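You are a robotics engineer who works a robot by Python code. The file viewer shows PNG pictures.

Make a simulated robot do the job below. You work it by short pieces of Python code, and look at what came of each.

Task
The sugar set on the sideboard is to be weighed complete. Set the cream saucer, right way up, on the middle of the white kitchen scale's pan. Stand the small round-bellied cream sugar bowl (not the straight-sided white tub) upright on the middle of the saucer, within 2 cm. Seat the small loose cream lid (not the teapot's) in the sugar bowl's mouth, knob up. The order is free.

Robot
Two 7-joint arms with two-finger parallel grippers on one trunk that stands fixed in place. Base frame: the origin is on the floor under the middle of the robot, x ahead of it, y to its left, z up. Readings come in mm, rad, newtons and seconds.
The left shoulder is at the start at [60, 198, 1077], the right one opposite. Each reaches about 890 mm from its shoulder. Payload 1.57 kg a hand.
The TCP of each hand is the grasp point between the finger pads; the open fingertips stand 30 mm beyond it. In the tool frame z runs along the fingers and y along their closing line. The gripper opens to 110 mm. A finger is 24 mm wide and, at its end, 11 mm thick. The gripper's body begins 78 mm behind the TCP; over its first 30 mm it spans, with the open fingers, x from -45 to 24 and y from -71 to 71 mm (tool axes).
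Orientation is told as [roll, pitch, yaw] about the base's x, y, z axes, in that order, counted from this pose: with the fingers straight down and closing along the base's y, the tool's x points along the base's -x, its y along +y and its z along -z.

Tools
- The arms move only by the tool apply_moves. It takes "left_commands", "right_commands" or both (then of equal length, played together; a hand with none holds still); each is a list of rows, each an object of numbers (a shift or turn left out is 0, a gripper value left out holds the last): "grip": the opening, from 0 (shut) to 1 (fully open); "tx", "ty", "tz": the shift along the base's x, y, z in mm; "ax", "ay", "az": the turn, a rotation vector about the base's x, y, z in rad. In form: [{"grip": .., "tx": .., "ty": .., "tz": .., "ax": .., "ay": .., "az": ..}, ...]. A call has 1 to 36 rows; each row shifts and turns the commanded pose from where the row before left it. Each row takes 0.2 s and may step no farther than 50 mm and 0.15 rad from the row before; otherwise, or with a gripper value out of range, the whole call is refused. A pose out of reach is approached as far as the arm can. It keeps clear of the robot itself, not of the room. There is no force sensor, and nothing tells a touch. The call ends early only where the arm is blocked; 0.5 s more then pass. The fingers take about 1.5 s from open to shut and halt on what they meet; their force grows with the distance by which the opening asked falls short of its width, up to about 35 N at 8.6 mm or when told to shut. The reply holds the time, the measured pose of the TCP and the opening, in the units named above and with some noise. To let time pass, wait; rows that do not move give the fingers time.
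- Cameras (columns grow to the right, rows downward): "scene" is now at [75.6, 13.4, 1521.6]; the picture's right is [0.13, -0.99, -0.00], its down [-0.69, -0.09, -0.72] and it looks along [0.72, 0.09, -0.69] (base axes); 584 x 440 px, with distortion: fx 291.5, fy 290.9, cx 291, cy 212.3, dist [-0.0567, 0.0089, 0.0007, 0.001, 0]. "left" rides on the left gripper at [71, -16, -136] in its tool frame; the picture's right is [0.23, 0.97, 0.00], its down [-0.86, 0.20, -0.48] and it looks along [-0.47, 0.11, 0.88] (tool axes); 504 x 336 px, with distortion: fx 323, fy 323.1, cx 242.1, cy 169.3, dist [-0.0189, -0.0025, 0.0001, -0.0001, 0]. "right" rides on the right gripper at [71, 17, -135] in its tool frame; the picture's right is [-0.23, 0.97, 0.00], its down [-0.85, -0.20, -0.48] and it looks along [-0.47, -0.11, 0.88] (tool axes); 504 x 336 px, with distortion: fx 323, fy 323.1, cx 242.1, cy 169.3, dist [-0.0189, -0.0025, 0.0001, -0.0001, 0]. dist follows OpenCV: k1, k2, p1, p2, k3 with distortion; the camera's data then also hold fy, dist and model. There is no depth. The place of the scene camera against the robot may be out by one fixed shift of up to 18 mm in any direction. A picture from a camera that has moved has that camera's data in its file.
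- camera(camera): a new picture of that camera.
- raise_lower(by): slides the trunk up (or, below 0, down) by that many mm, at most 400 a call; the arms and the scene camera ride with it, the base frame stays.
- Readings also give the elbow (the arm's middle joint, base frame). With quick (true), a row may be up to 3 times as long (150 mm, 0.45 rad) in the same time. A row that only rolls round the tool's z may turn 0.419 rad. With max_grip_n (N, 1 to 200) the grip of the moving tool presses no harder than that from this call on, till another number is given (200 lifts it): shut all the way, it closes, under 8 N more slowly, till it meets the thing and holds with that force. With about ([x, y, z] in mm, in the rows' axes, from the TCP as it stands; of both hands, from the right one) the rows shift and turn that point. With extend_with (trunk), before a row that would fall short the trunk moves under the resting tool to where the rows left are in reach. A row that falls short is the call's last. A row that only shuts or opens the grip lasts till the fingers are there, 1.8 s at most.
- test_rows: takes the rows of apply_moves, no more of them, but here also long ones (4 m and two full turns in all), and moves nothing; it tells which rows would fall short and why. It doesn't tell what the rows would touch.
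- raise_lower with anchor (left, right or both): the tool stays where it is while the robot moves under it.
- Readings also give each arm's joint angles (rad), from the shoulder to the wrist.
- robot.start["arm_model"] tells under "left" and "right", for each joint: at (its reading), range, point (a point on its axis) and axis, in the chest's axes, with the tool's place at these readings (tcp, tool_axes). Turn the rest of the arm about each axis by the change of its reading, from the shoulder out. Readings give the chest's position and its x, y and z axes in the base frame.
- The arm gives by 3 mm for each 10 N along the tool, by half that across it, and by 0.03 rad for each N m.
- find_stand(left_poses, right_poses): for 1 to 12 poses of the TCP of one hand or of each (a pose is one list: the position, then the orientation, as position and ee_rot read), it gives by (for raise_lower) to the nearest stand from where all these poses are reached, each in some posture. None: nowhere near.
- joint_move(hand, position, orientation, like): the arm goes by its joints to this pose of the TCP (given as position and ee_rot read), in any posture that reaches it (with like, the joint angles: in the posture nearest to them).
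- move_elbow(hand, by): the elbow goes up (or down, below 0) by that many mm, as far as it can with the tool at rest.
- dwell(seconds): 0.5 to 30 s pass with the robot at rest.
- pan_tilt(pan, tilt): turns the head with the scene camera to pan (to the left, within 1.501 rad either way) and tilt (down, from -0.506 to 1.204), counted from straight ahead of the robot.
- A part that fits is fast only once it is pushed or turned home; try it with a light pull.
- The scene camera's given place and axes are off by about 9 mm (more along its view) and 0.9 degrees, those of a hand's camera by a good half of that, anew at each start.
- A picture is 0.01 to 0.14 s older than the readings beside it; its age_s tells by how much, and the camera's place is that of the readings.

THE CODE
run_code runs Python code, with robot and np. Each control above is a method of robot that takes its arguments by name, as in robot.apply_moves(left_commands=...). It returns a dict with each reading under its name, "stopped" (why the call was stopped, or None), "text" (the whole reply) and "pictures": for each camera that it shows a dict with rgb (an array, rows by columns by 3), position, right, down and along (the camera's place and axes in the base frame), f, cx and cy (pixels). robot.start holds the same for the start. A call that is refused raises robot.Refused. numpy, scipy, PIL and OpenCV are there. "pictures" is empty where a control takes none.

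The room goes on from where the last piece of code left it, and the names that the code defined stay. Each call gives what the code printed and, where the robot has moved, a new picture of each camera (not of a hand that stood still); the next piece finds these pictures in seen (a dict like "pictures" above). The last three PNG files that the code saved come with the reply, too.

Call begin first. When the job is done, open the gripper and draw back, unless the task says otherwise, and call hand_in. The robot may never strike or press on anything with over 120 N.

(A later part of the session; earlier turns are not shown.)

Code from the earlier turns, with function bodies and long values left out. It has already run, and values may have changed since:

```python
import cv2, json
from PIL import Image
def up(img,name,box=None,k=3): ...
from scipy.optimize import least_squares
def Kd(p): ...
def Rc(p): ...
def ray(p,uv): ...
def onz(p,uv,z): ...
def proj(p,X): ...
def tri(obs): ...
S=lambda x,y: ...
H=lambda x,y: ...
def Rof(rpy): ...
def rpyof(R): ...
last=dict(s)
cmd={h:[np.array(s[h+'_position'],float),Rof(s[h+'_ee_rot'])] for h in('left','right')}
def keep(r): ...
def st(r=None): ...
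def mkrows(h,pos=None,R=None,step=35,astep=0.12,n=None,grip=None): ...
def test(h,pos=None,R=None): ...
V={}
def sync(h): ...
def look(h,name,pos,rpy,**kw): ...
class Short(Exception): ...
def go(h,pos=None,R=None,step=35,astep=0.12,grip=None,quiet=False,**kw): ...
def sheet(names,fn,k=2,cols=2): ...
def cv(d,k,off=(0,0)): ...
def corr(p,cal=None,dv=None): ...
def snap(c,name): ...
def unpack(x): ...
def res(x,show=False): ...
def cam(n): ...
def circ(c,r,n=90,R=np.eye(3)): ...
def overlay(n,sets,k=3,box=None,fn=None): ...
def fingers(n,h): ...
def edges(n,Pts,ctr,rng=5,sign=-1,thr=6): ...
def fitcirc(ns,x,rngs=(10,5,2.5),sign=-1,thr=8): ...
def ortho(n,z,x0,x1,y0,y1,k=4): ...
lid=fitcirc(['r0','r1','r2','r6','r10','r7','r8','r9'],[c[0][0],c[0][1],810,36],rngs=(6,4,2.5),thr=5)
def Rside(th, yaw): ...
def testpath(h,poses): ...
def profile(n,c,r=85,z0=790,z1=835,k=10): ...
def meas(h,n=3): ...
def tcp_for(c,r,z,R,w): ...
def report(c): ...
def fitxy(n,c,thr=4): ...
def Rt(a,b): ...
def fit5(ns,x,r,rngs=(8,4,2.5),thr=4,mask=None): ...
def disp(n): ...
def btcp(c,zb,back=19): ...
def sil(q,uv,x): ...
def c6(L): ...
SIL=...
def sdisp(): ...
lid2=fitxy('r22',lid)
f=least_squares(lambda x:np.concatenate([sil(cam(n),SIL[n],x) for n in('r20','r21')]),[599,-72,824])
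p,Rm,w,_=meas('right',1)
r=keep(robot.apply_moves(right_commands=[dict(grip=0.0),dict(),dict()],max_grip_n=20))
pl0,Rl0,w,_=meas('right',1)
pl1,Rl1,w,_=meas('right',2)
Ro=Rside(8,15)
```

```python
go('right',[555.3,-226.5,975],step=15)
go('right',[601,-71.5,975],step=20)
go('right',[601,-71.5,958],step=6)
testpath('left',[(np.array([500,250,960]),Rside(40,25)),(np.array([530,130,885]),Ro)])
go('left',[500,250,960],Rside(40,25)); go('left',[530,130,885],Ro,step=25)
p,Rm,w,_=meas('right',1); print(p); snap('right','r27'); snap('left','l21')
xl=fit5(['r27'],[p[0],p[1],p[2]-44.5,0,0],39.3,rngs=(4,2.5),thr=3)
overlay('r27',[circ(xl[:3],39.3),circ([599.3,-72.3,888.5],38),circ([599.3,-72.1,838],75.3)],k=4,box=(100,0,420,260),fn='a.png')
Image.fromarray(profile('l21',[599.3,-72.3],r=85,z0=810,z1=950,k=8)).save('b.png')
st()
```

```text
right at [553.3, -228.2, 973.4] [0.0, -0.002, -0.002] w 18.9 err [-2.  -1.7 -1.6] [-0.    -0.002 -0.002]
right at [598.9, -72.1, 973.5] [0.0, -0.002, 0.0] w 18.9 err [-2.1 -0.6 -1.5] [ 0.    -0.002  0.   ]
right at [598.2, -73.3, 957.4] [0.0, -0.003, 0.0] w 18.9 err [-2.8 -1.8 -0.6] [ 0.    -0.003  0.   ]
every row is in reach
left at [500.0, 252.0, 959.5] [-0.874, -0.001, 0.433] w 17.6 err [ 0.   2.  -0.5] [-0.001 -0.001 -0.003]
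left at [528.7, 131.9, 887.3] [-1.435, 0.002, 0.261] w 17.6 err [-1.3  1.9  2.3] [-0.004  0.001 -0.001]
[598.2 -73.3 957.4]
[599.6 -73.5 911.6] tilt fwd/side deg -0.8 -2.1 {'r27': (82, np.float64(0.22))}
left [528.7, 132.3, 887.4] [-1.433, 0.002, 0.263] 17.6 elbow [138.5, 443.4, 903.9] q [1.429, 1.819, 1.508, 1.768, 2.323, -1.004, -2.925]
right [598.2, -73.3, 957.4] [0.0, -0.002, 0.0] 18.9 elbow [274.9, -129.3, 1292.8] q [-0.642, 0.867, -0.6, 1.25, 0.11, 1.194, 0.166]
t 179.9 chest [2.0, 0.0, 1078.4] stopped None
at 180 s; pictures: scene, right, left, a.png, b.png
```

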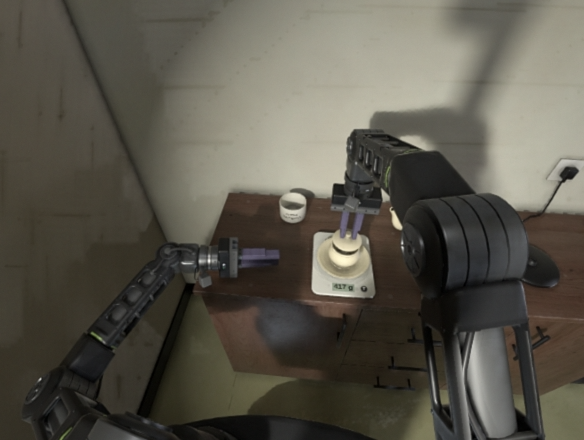

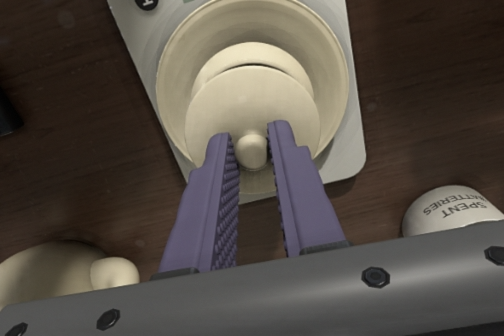

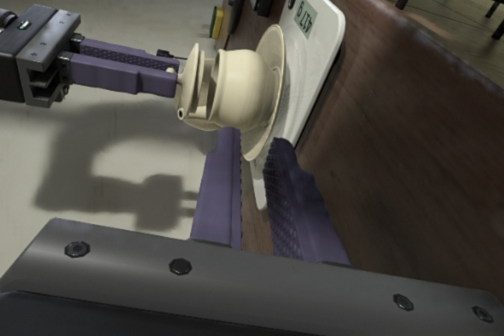

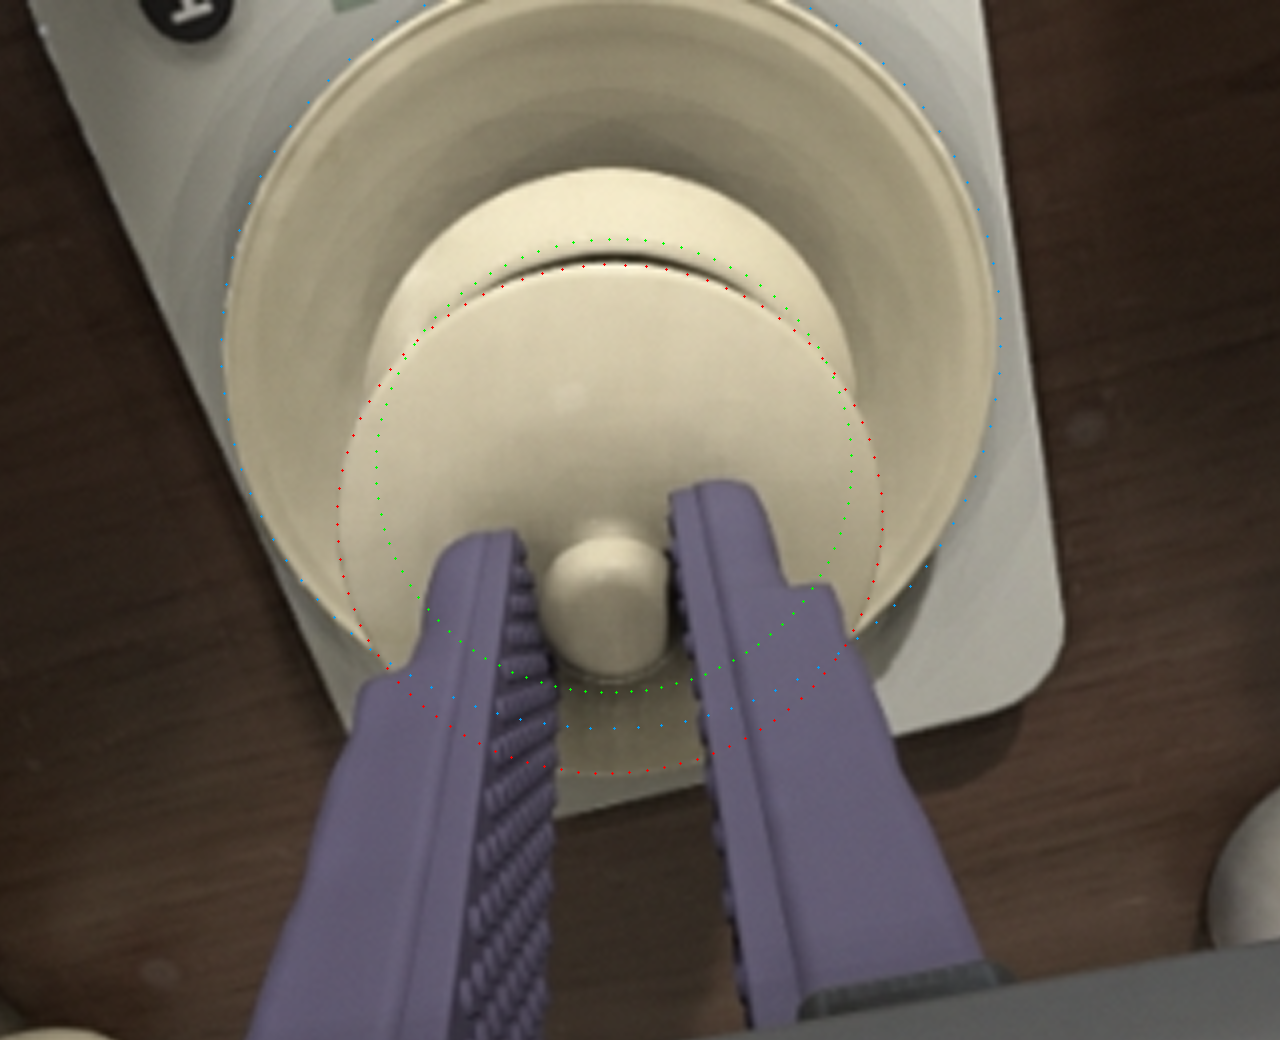

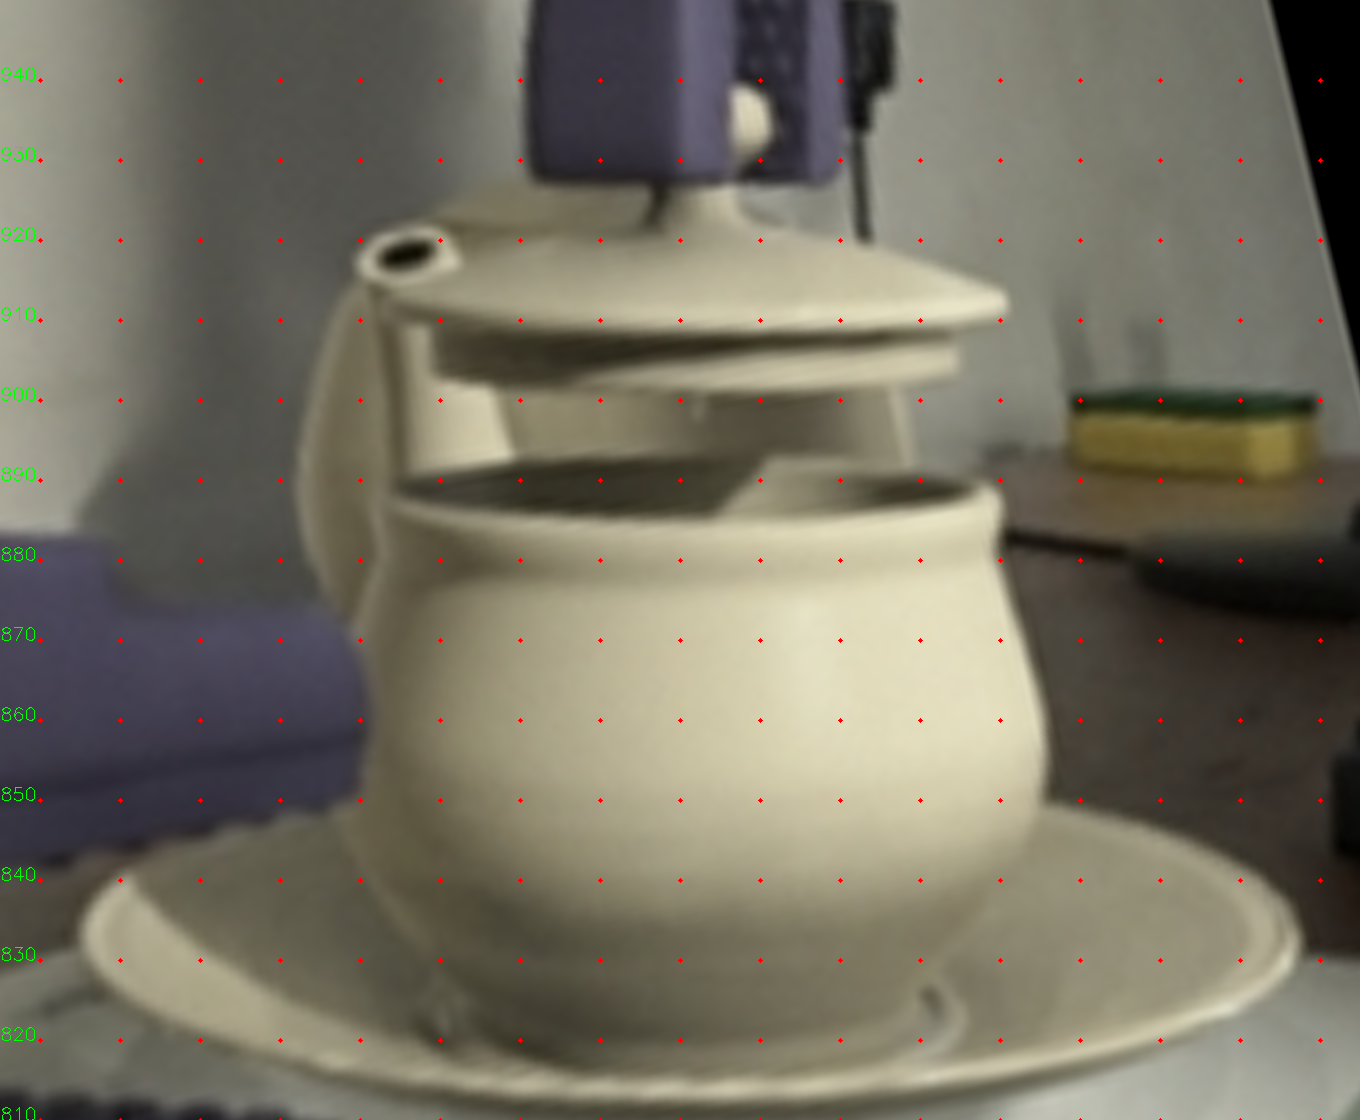

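```python
def sidev(n):
    snap('left',n); a=profile(n,[599.3,-72.3],r=50,z0=872,z1=932,k=8); d=cv2.resize(sdisp(),(800,352)); return np.vstack([a,d])
ims=[]
for z in (947,942.5):
    go('right',[601,-70.7,z],step=3); keep(robot.dwell(seconds=0.7)); ims.append(sidev('l22'))
snap('right','r28')
Image.fromarray(np.hstack(ims)).save('a.png'); up(V['r28']['rgb'],'b.png',(130,0,390,240),4)
```

```text
right at [599.1, -71.4, 946.6] [0.0, -0.002, 0.0] w 18.9 err [-1.9 -0.7 -0.4] [ 0.    -0.002  0.   ]
right at [599.5, -71.5, 943.2] [0.0, -0.003, -0.002] w 18.9 err [-1.5 -0.8  0.7] [-0.    -0.003 -0.002]
at 183 s; pictures: scene, right, a.png, b.png
```

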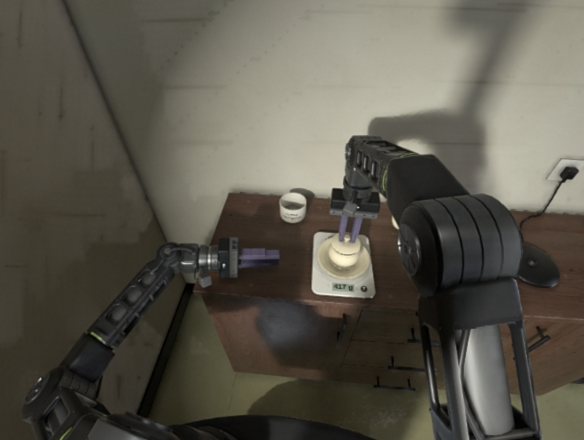

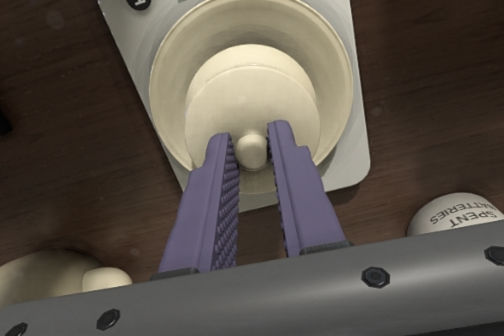

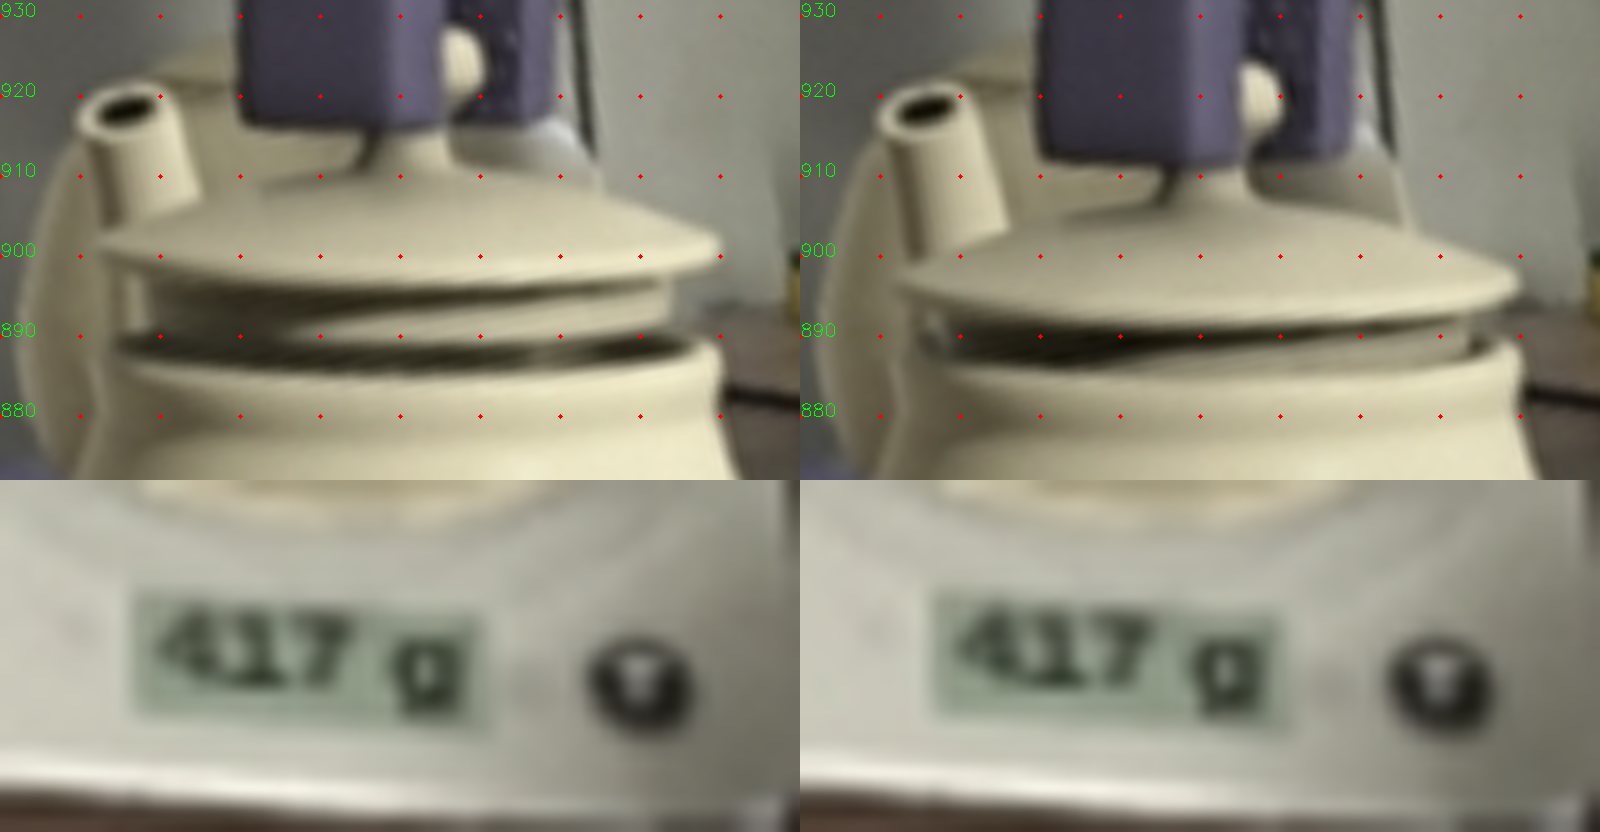

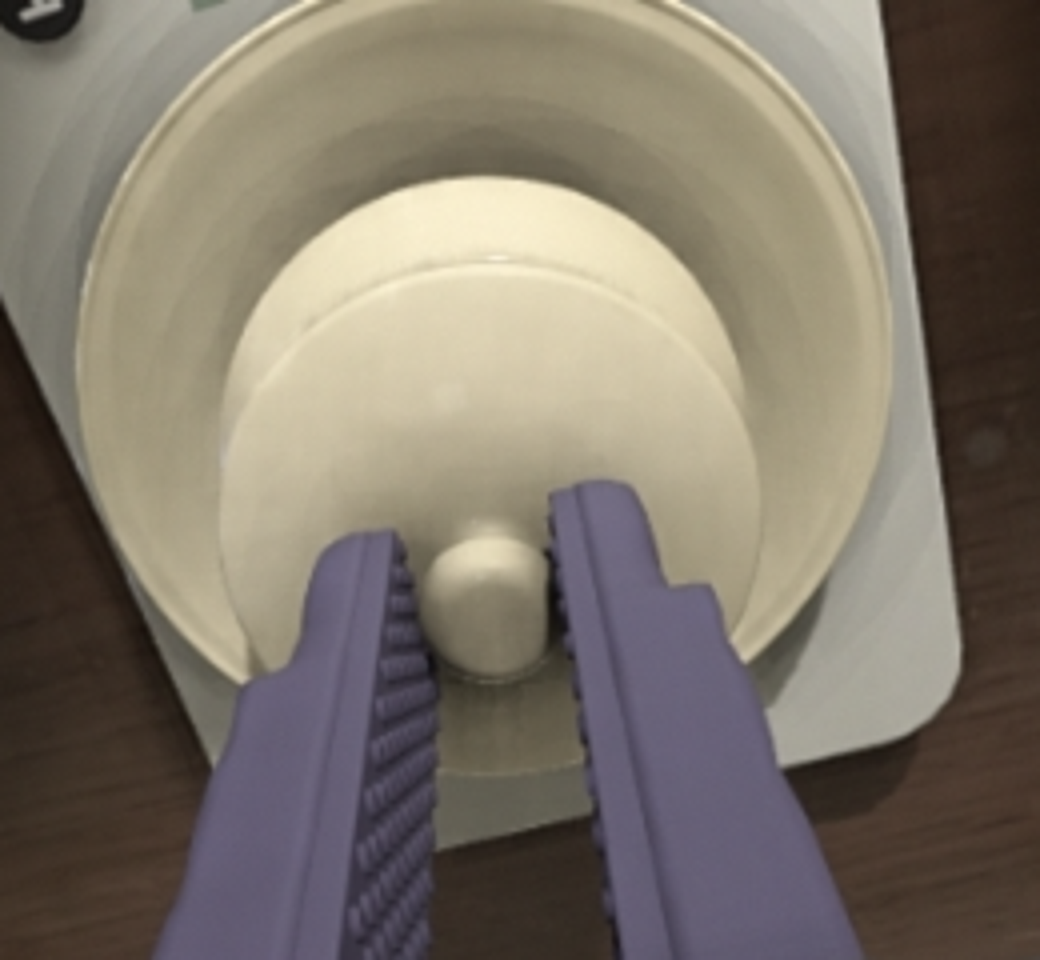

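```python
ims=[]
for z in (938.8,936.8):
    go('right',[600.7,-71,z],step=2); keep(robot.dwell(seconds=0.7)); ims.append(sidev('l22'))
Image.fromarray(np.hstack(ims)).save('a.png')
```

```text
right at [599.5, -71.1, 937.3] [0.0, -0.002, -0.002] w 18.9 err [-1.2 -0.1 -1.5] [-0.    -0.002 -0.002]
right at [599.7, -71.4, 935.9] [-0.002, -0.002, 0.0] w 18.9 err [-1.  -0.4 -0.9] [-0.002 -0.002 -0.   ]
at 186 s; pictures: scene, right, a.png
```

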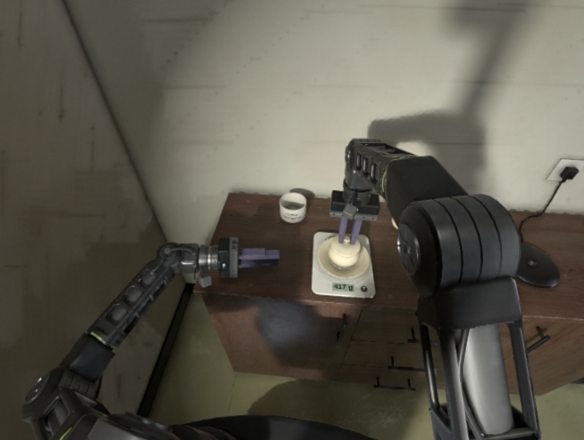

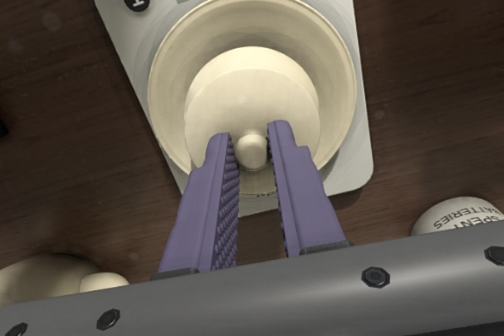

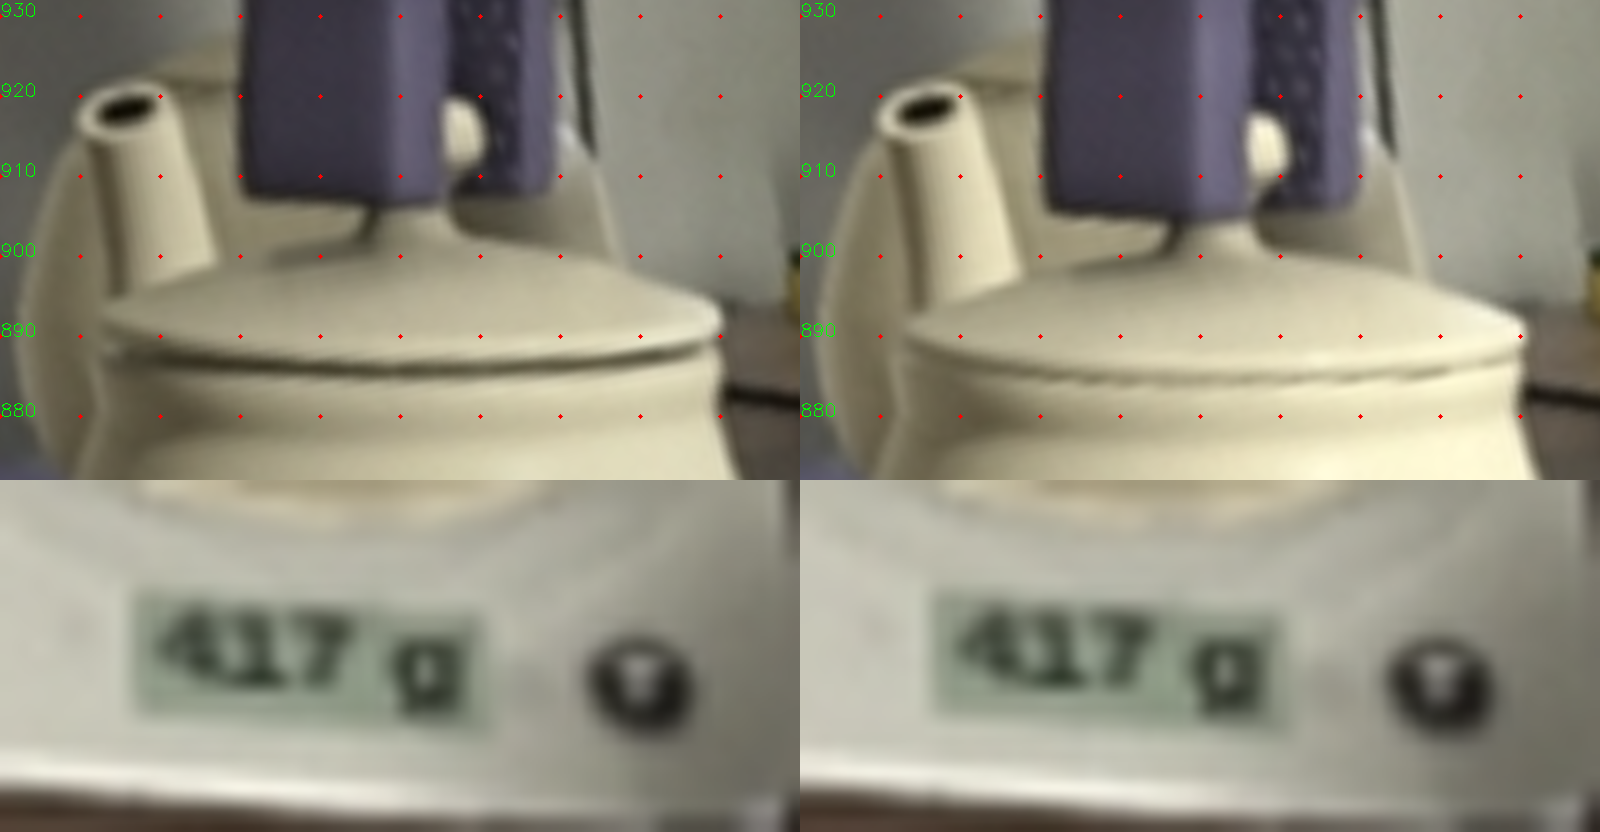

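```python
go('right',[600.7,-71,935.8],step=2); keep(robot.dwell(seconds=0.7)); ims=[sidev('l22')]
r=keep(robot.apply_moves(right_commands=[dict(grip=0.24),dict(),dict(grip=0.42),dict()])); keep(robot.dwell(seconds=0.7)); print(last['right_width'])
assert last['right_width']>38
go('right',[600.7,-71,965],step=8); go('right',[585,-73,1000],step=15,grip=1.0); keep(robot.dwell(seconds=1.5)); ims.append(sidev('l23')); snap('right','r29')
Image.fromarray(np.hstack(ims)).save('a.png'); up(V['r29']['rgb'],'b.png',None,3)
Image.fromarray(profile('l23',[599.3,-72.3],r=85,z0=805,z1=935,k=8)).save('c.png')
```

```text
right at [598.5, -71.9, 934.9] [0.0, -0.003, -0.002] w 18.9 err [-2.2 -0.9 -0.9] [-0.    -0.003 -0.002]
45.6
right at [598.2, -71.0, 965.7] [-0.002, -0.002, 0.0] w 45.6 err [-2.5  0.   0.7] [-0.002 -0.002 -0.   ]
right at [582.2, -75.0, 997.0] [-0.005, -0.002, -0.001] w 110.2 err [-2.8 -2.  -3. ] [-0.005 -0.002 -0.001]
at 194 s; pictures: scene, right, a.png, b.png, c.png
```

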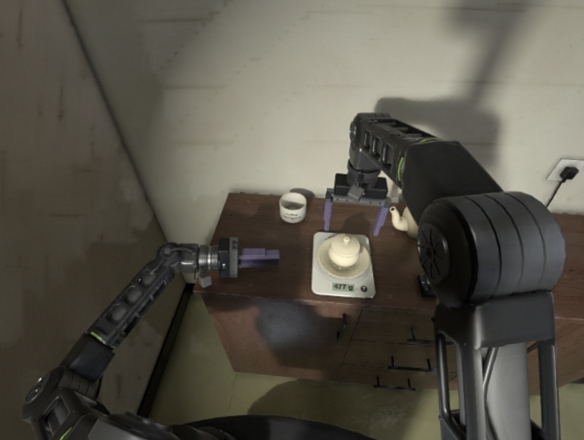

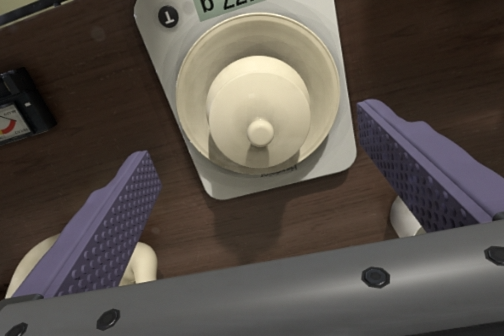

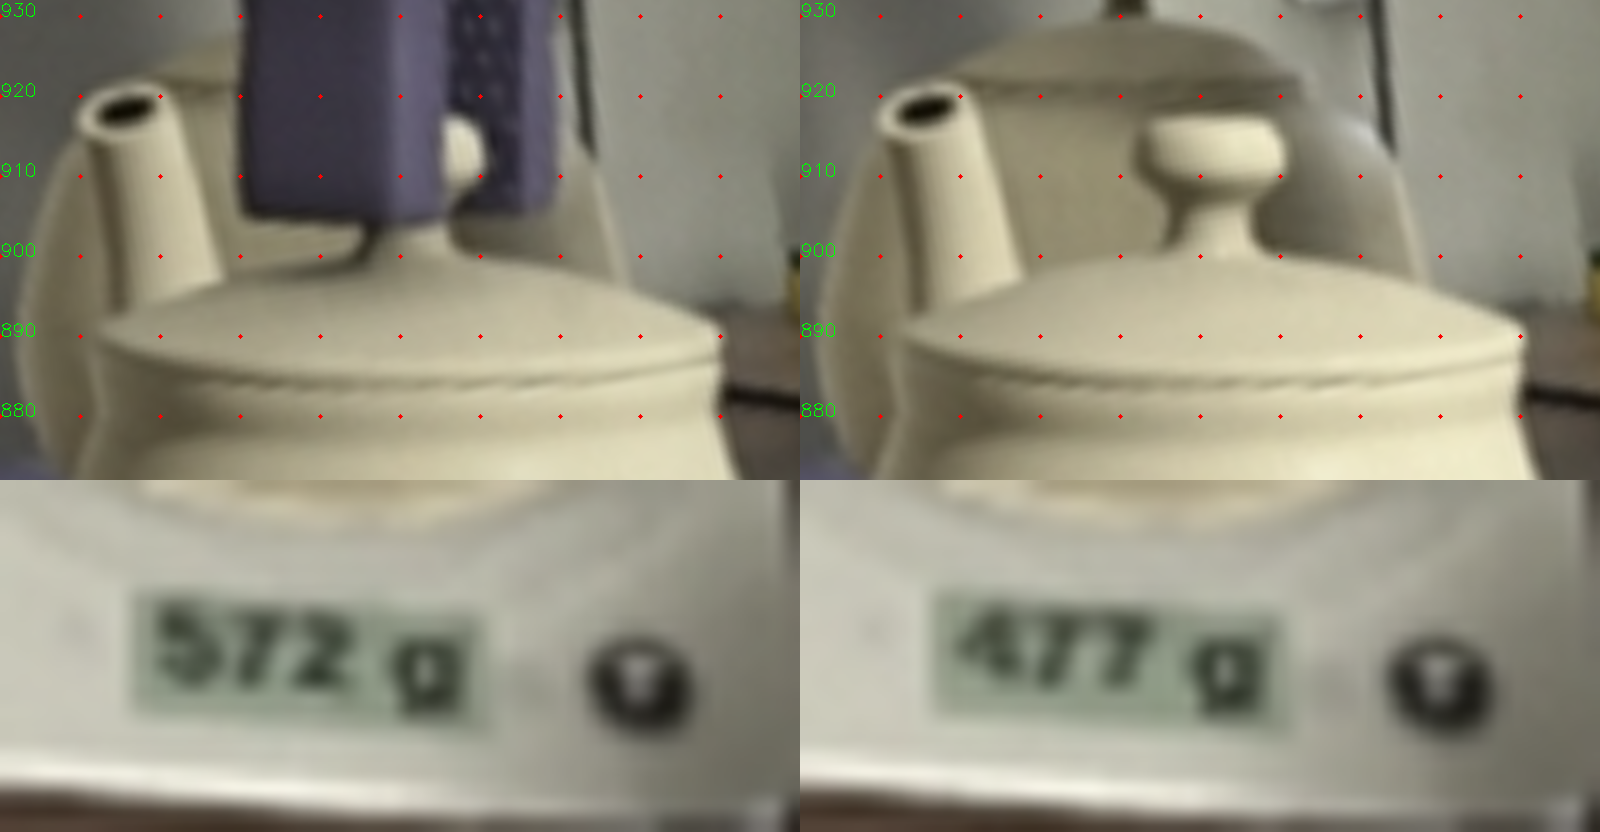

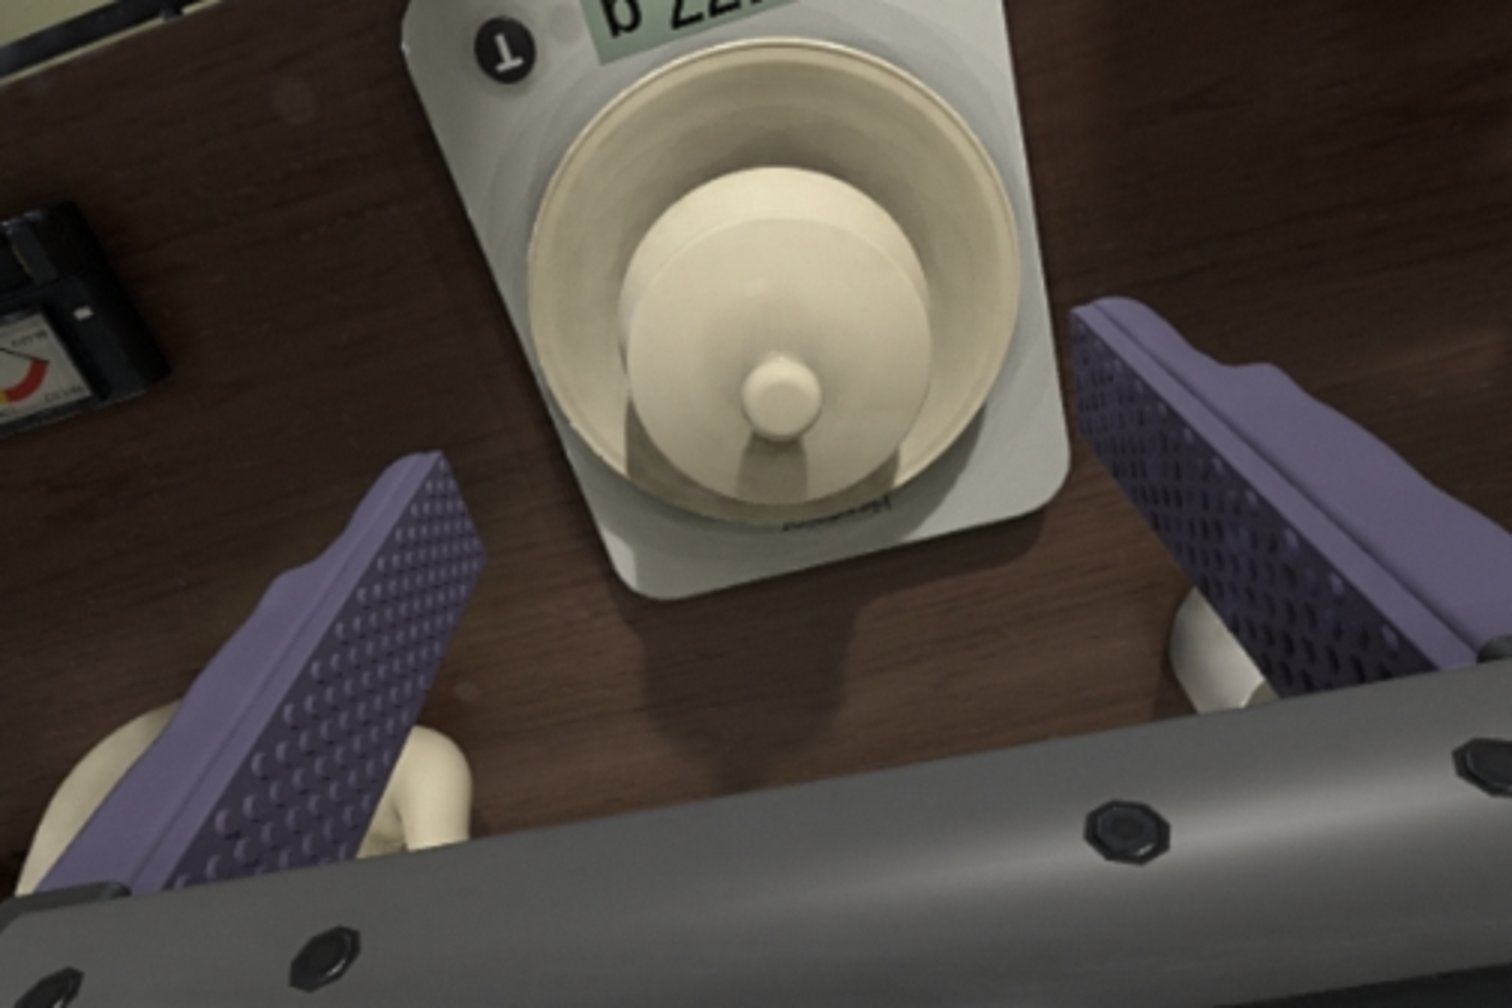

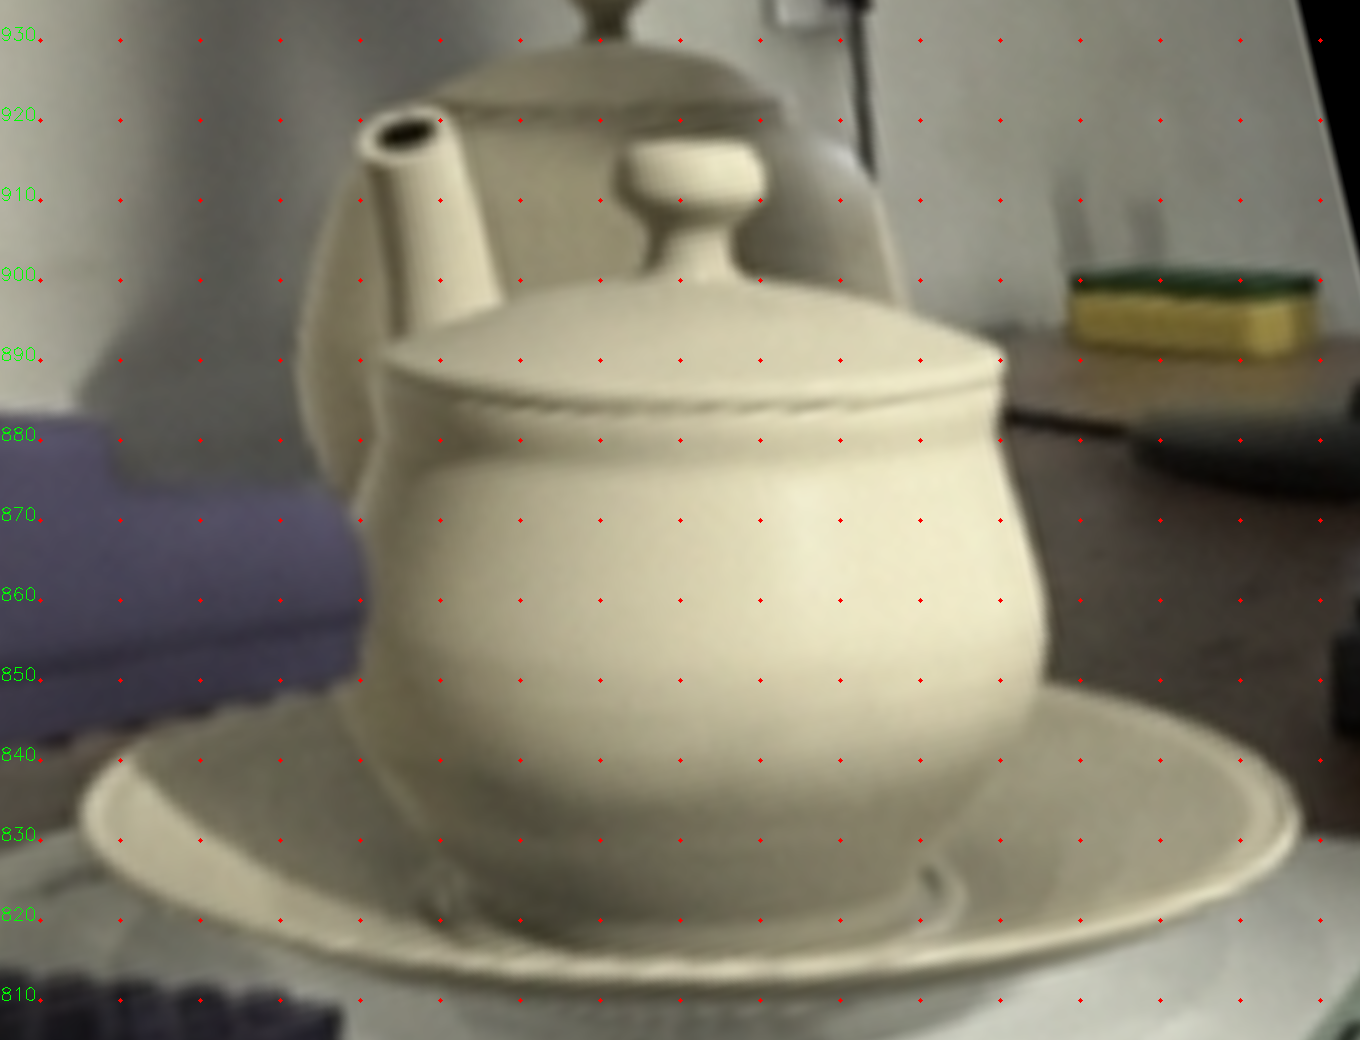

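```python
print('saucer',fitxy('r29',[599.5,-72.5,838,75.3]),'knob',onz(cam('r29'),(782/3-.33,398/3-.33),914))
testpath('left',[(np.array([500,250,960]),Rside(40,25)),(np.array([450,320,1030]),Rof([-0.2,-0.2,0]))])
go('left',[500,250,960],Rside(40,25),step=25); go('left',[450,320,1030],Rof([-0.2,-0.2,0]),grip=1.0)
go('right',[520,-130,1030],Rof([0,-0.15,0])); go('right',[440,-330,1050],Rof([0,-0.2,0]))
keep(robot.dwell(seconds=4)); snap('scene','sF')
Image.fromarray(np.vstack([cv2.resize(V[n]['rgb'][165:320,180:584],None,fx=4,fy=4,interpolation=cv2.INTER_CUBIC) for n in('s1','sF')])).save('a.png')
st()
```

```text
saucer [598.7 -72.2 838.   75.3] knob [597.62795289 -71.60537107 914.        ]
every row is in reach
left at [498.5, 253.4, 960.8] [-0.87, -0.001, 0.433] w 17.6 err [-1.5  3.4  0.8] [ 0.003  0.    -0.003]
left at [448.1, 322.3, 1030.8] [-0.199, -0.197, -0.002] w 110.1 err [-1.9  2.3  0.8] [ 0.001  0.003 -0.002]
right at [519.4, -132.0, 1030.1] [0.001, -0.155, -0.001] w 110.2 err [-0.6 -2.   0.1] [ 0.001 -0.005 -0.001]
right at [435.1, -331.3, 1051.2] [-0.002, -0.204, 0.002] w 110.2 err [-4.9 -1.3  1.2] [-0.002 -0.004  0.002]
left [448.4, 319.8, 1030.8] [-0.199, -0.198, -0.001] 110.1 elbow [76.5, 458.4, 1243.1] q [1.665, 0.674, 1.847, 1.934, 2.285, -1.321, -2.813]
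right [435.1, -331.4, 1051.1] [-0.002, -0.204, 0.002] 110.2 elbow [54.1, -356.2, 1346.7] q [-0.888, -0.215, -0.927, 1.988, -0.569, 1.112, 0.129]
t 204.4 chest [0.3, 1.2, 1075.7] stopped None
at 204 s; pictures: scene, right, left, a.png
```

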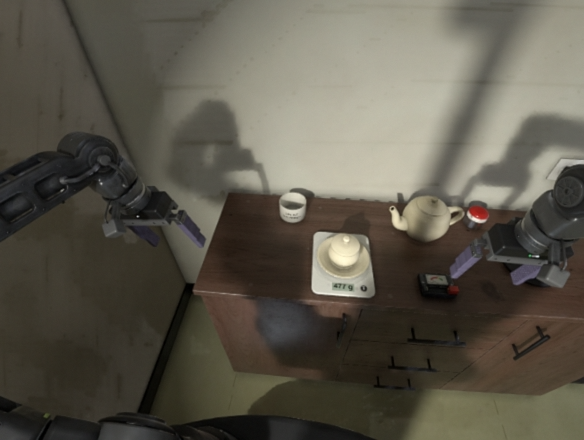

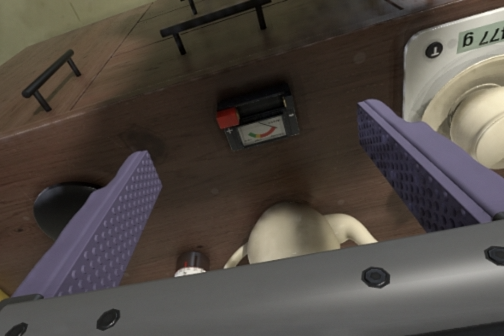

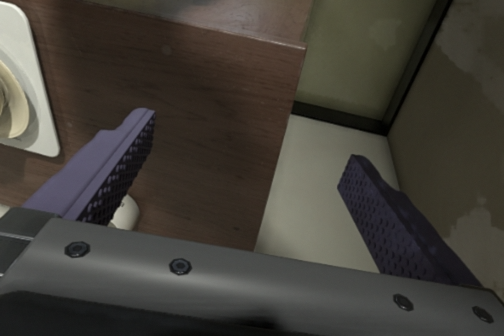

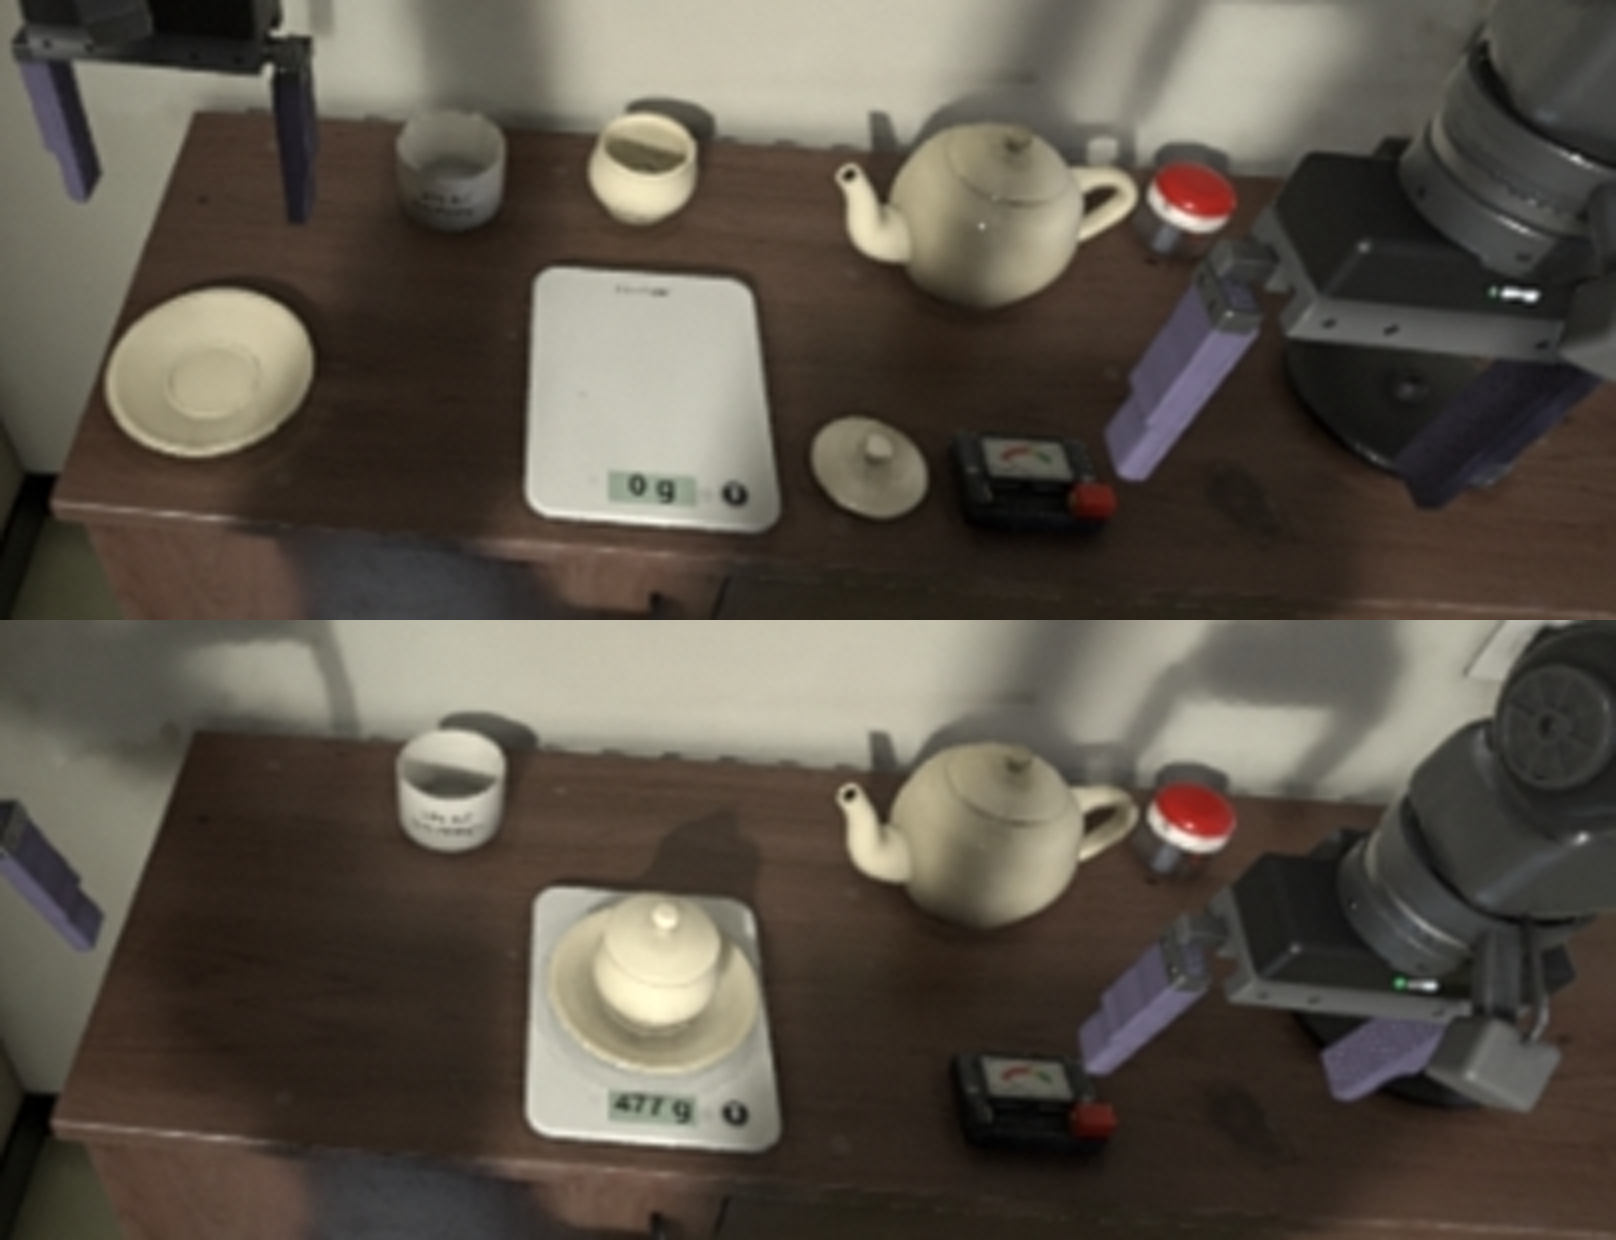

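Request:
hand_in()

```text
Handed in.
```

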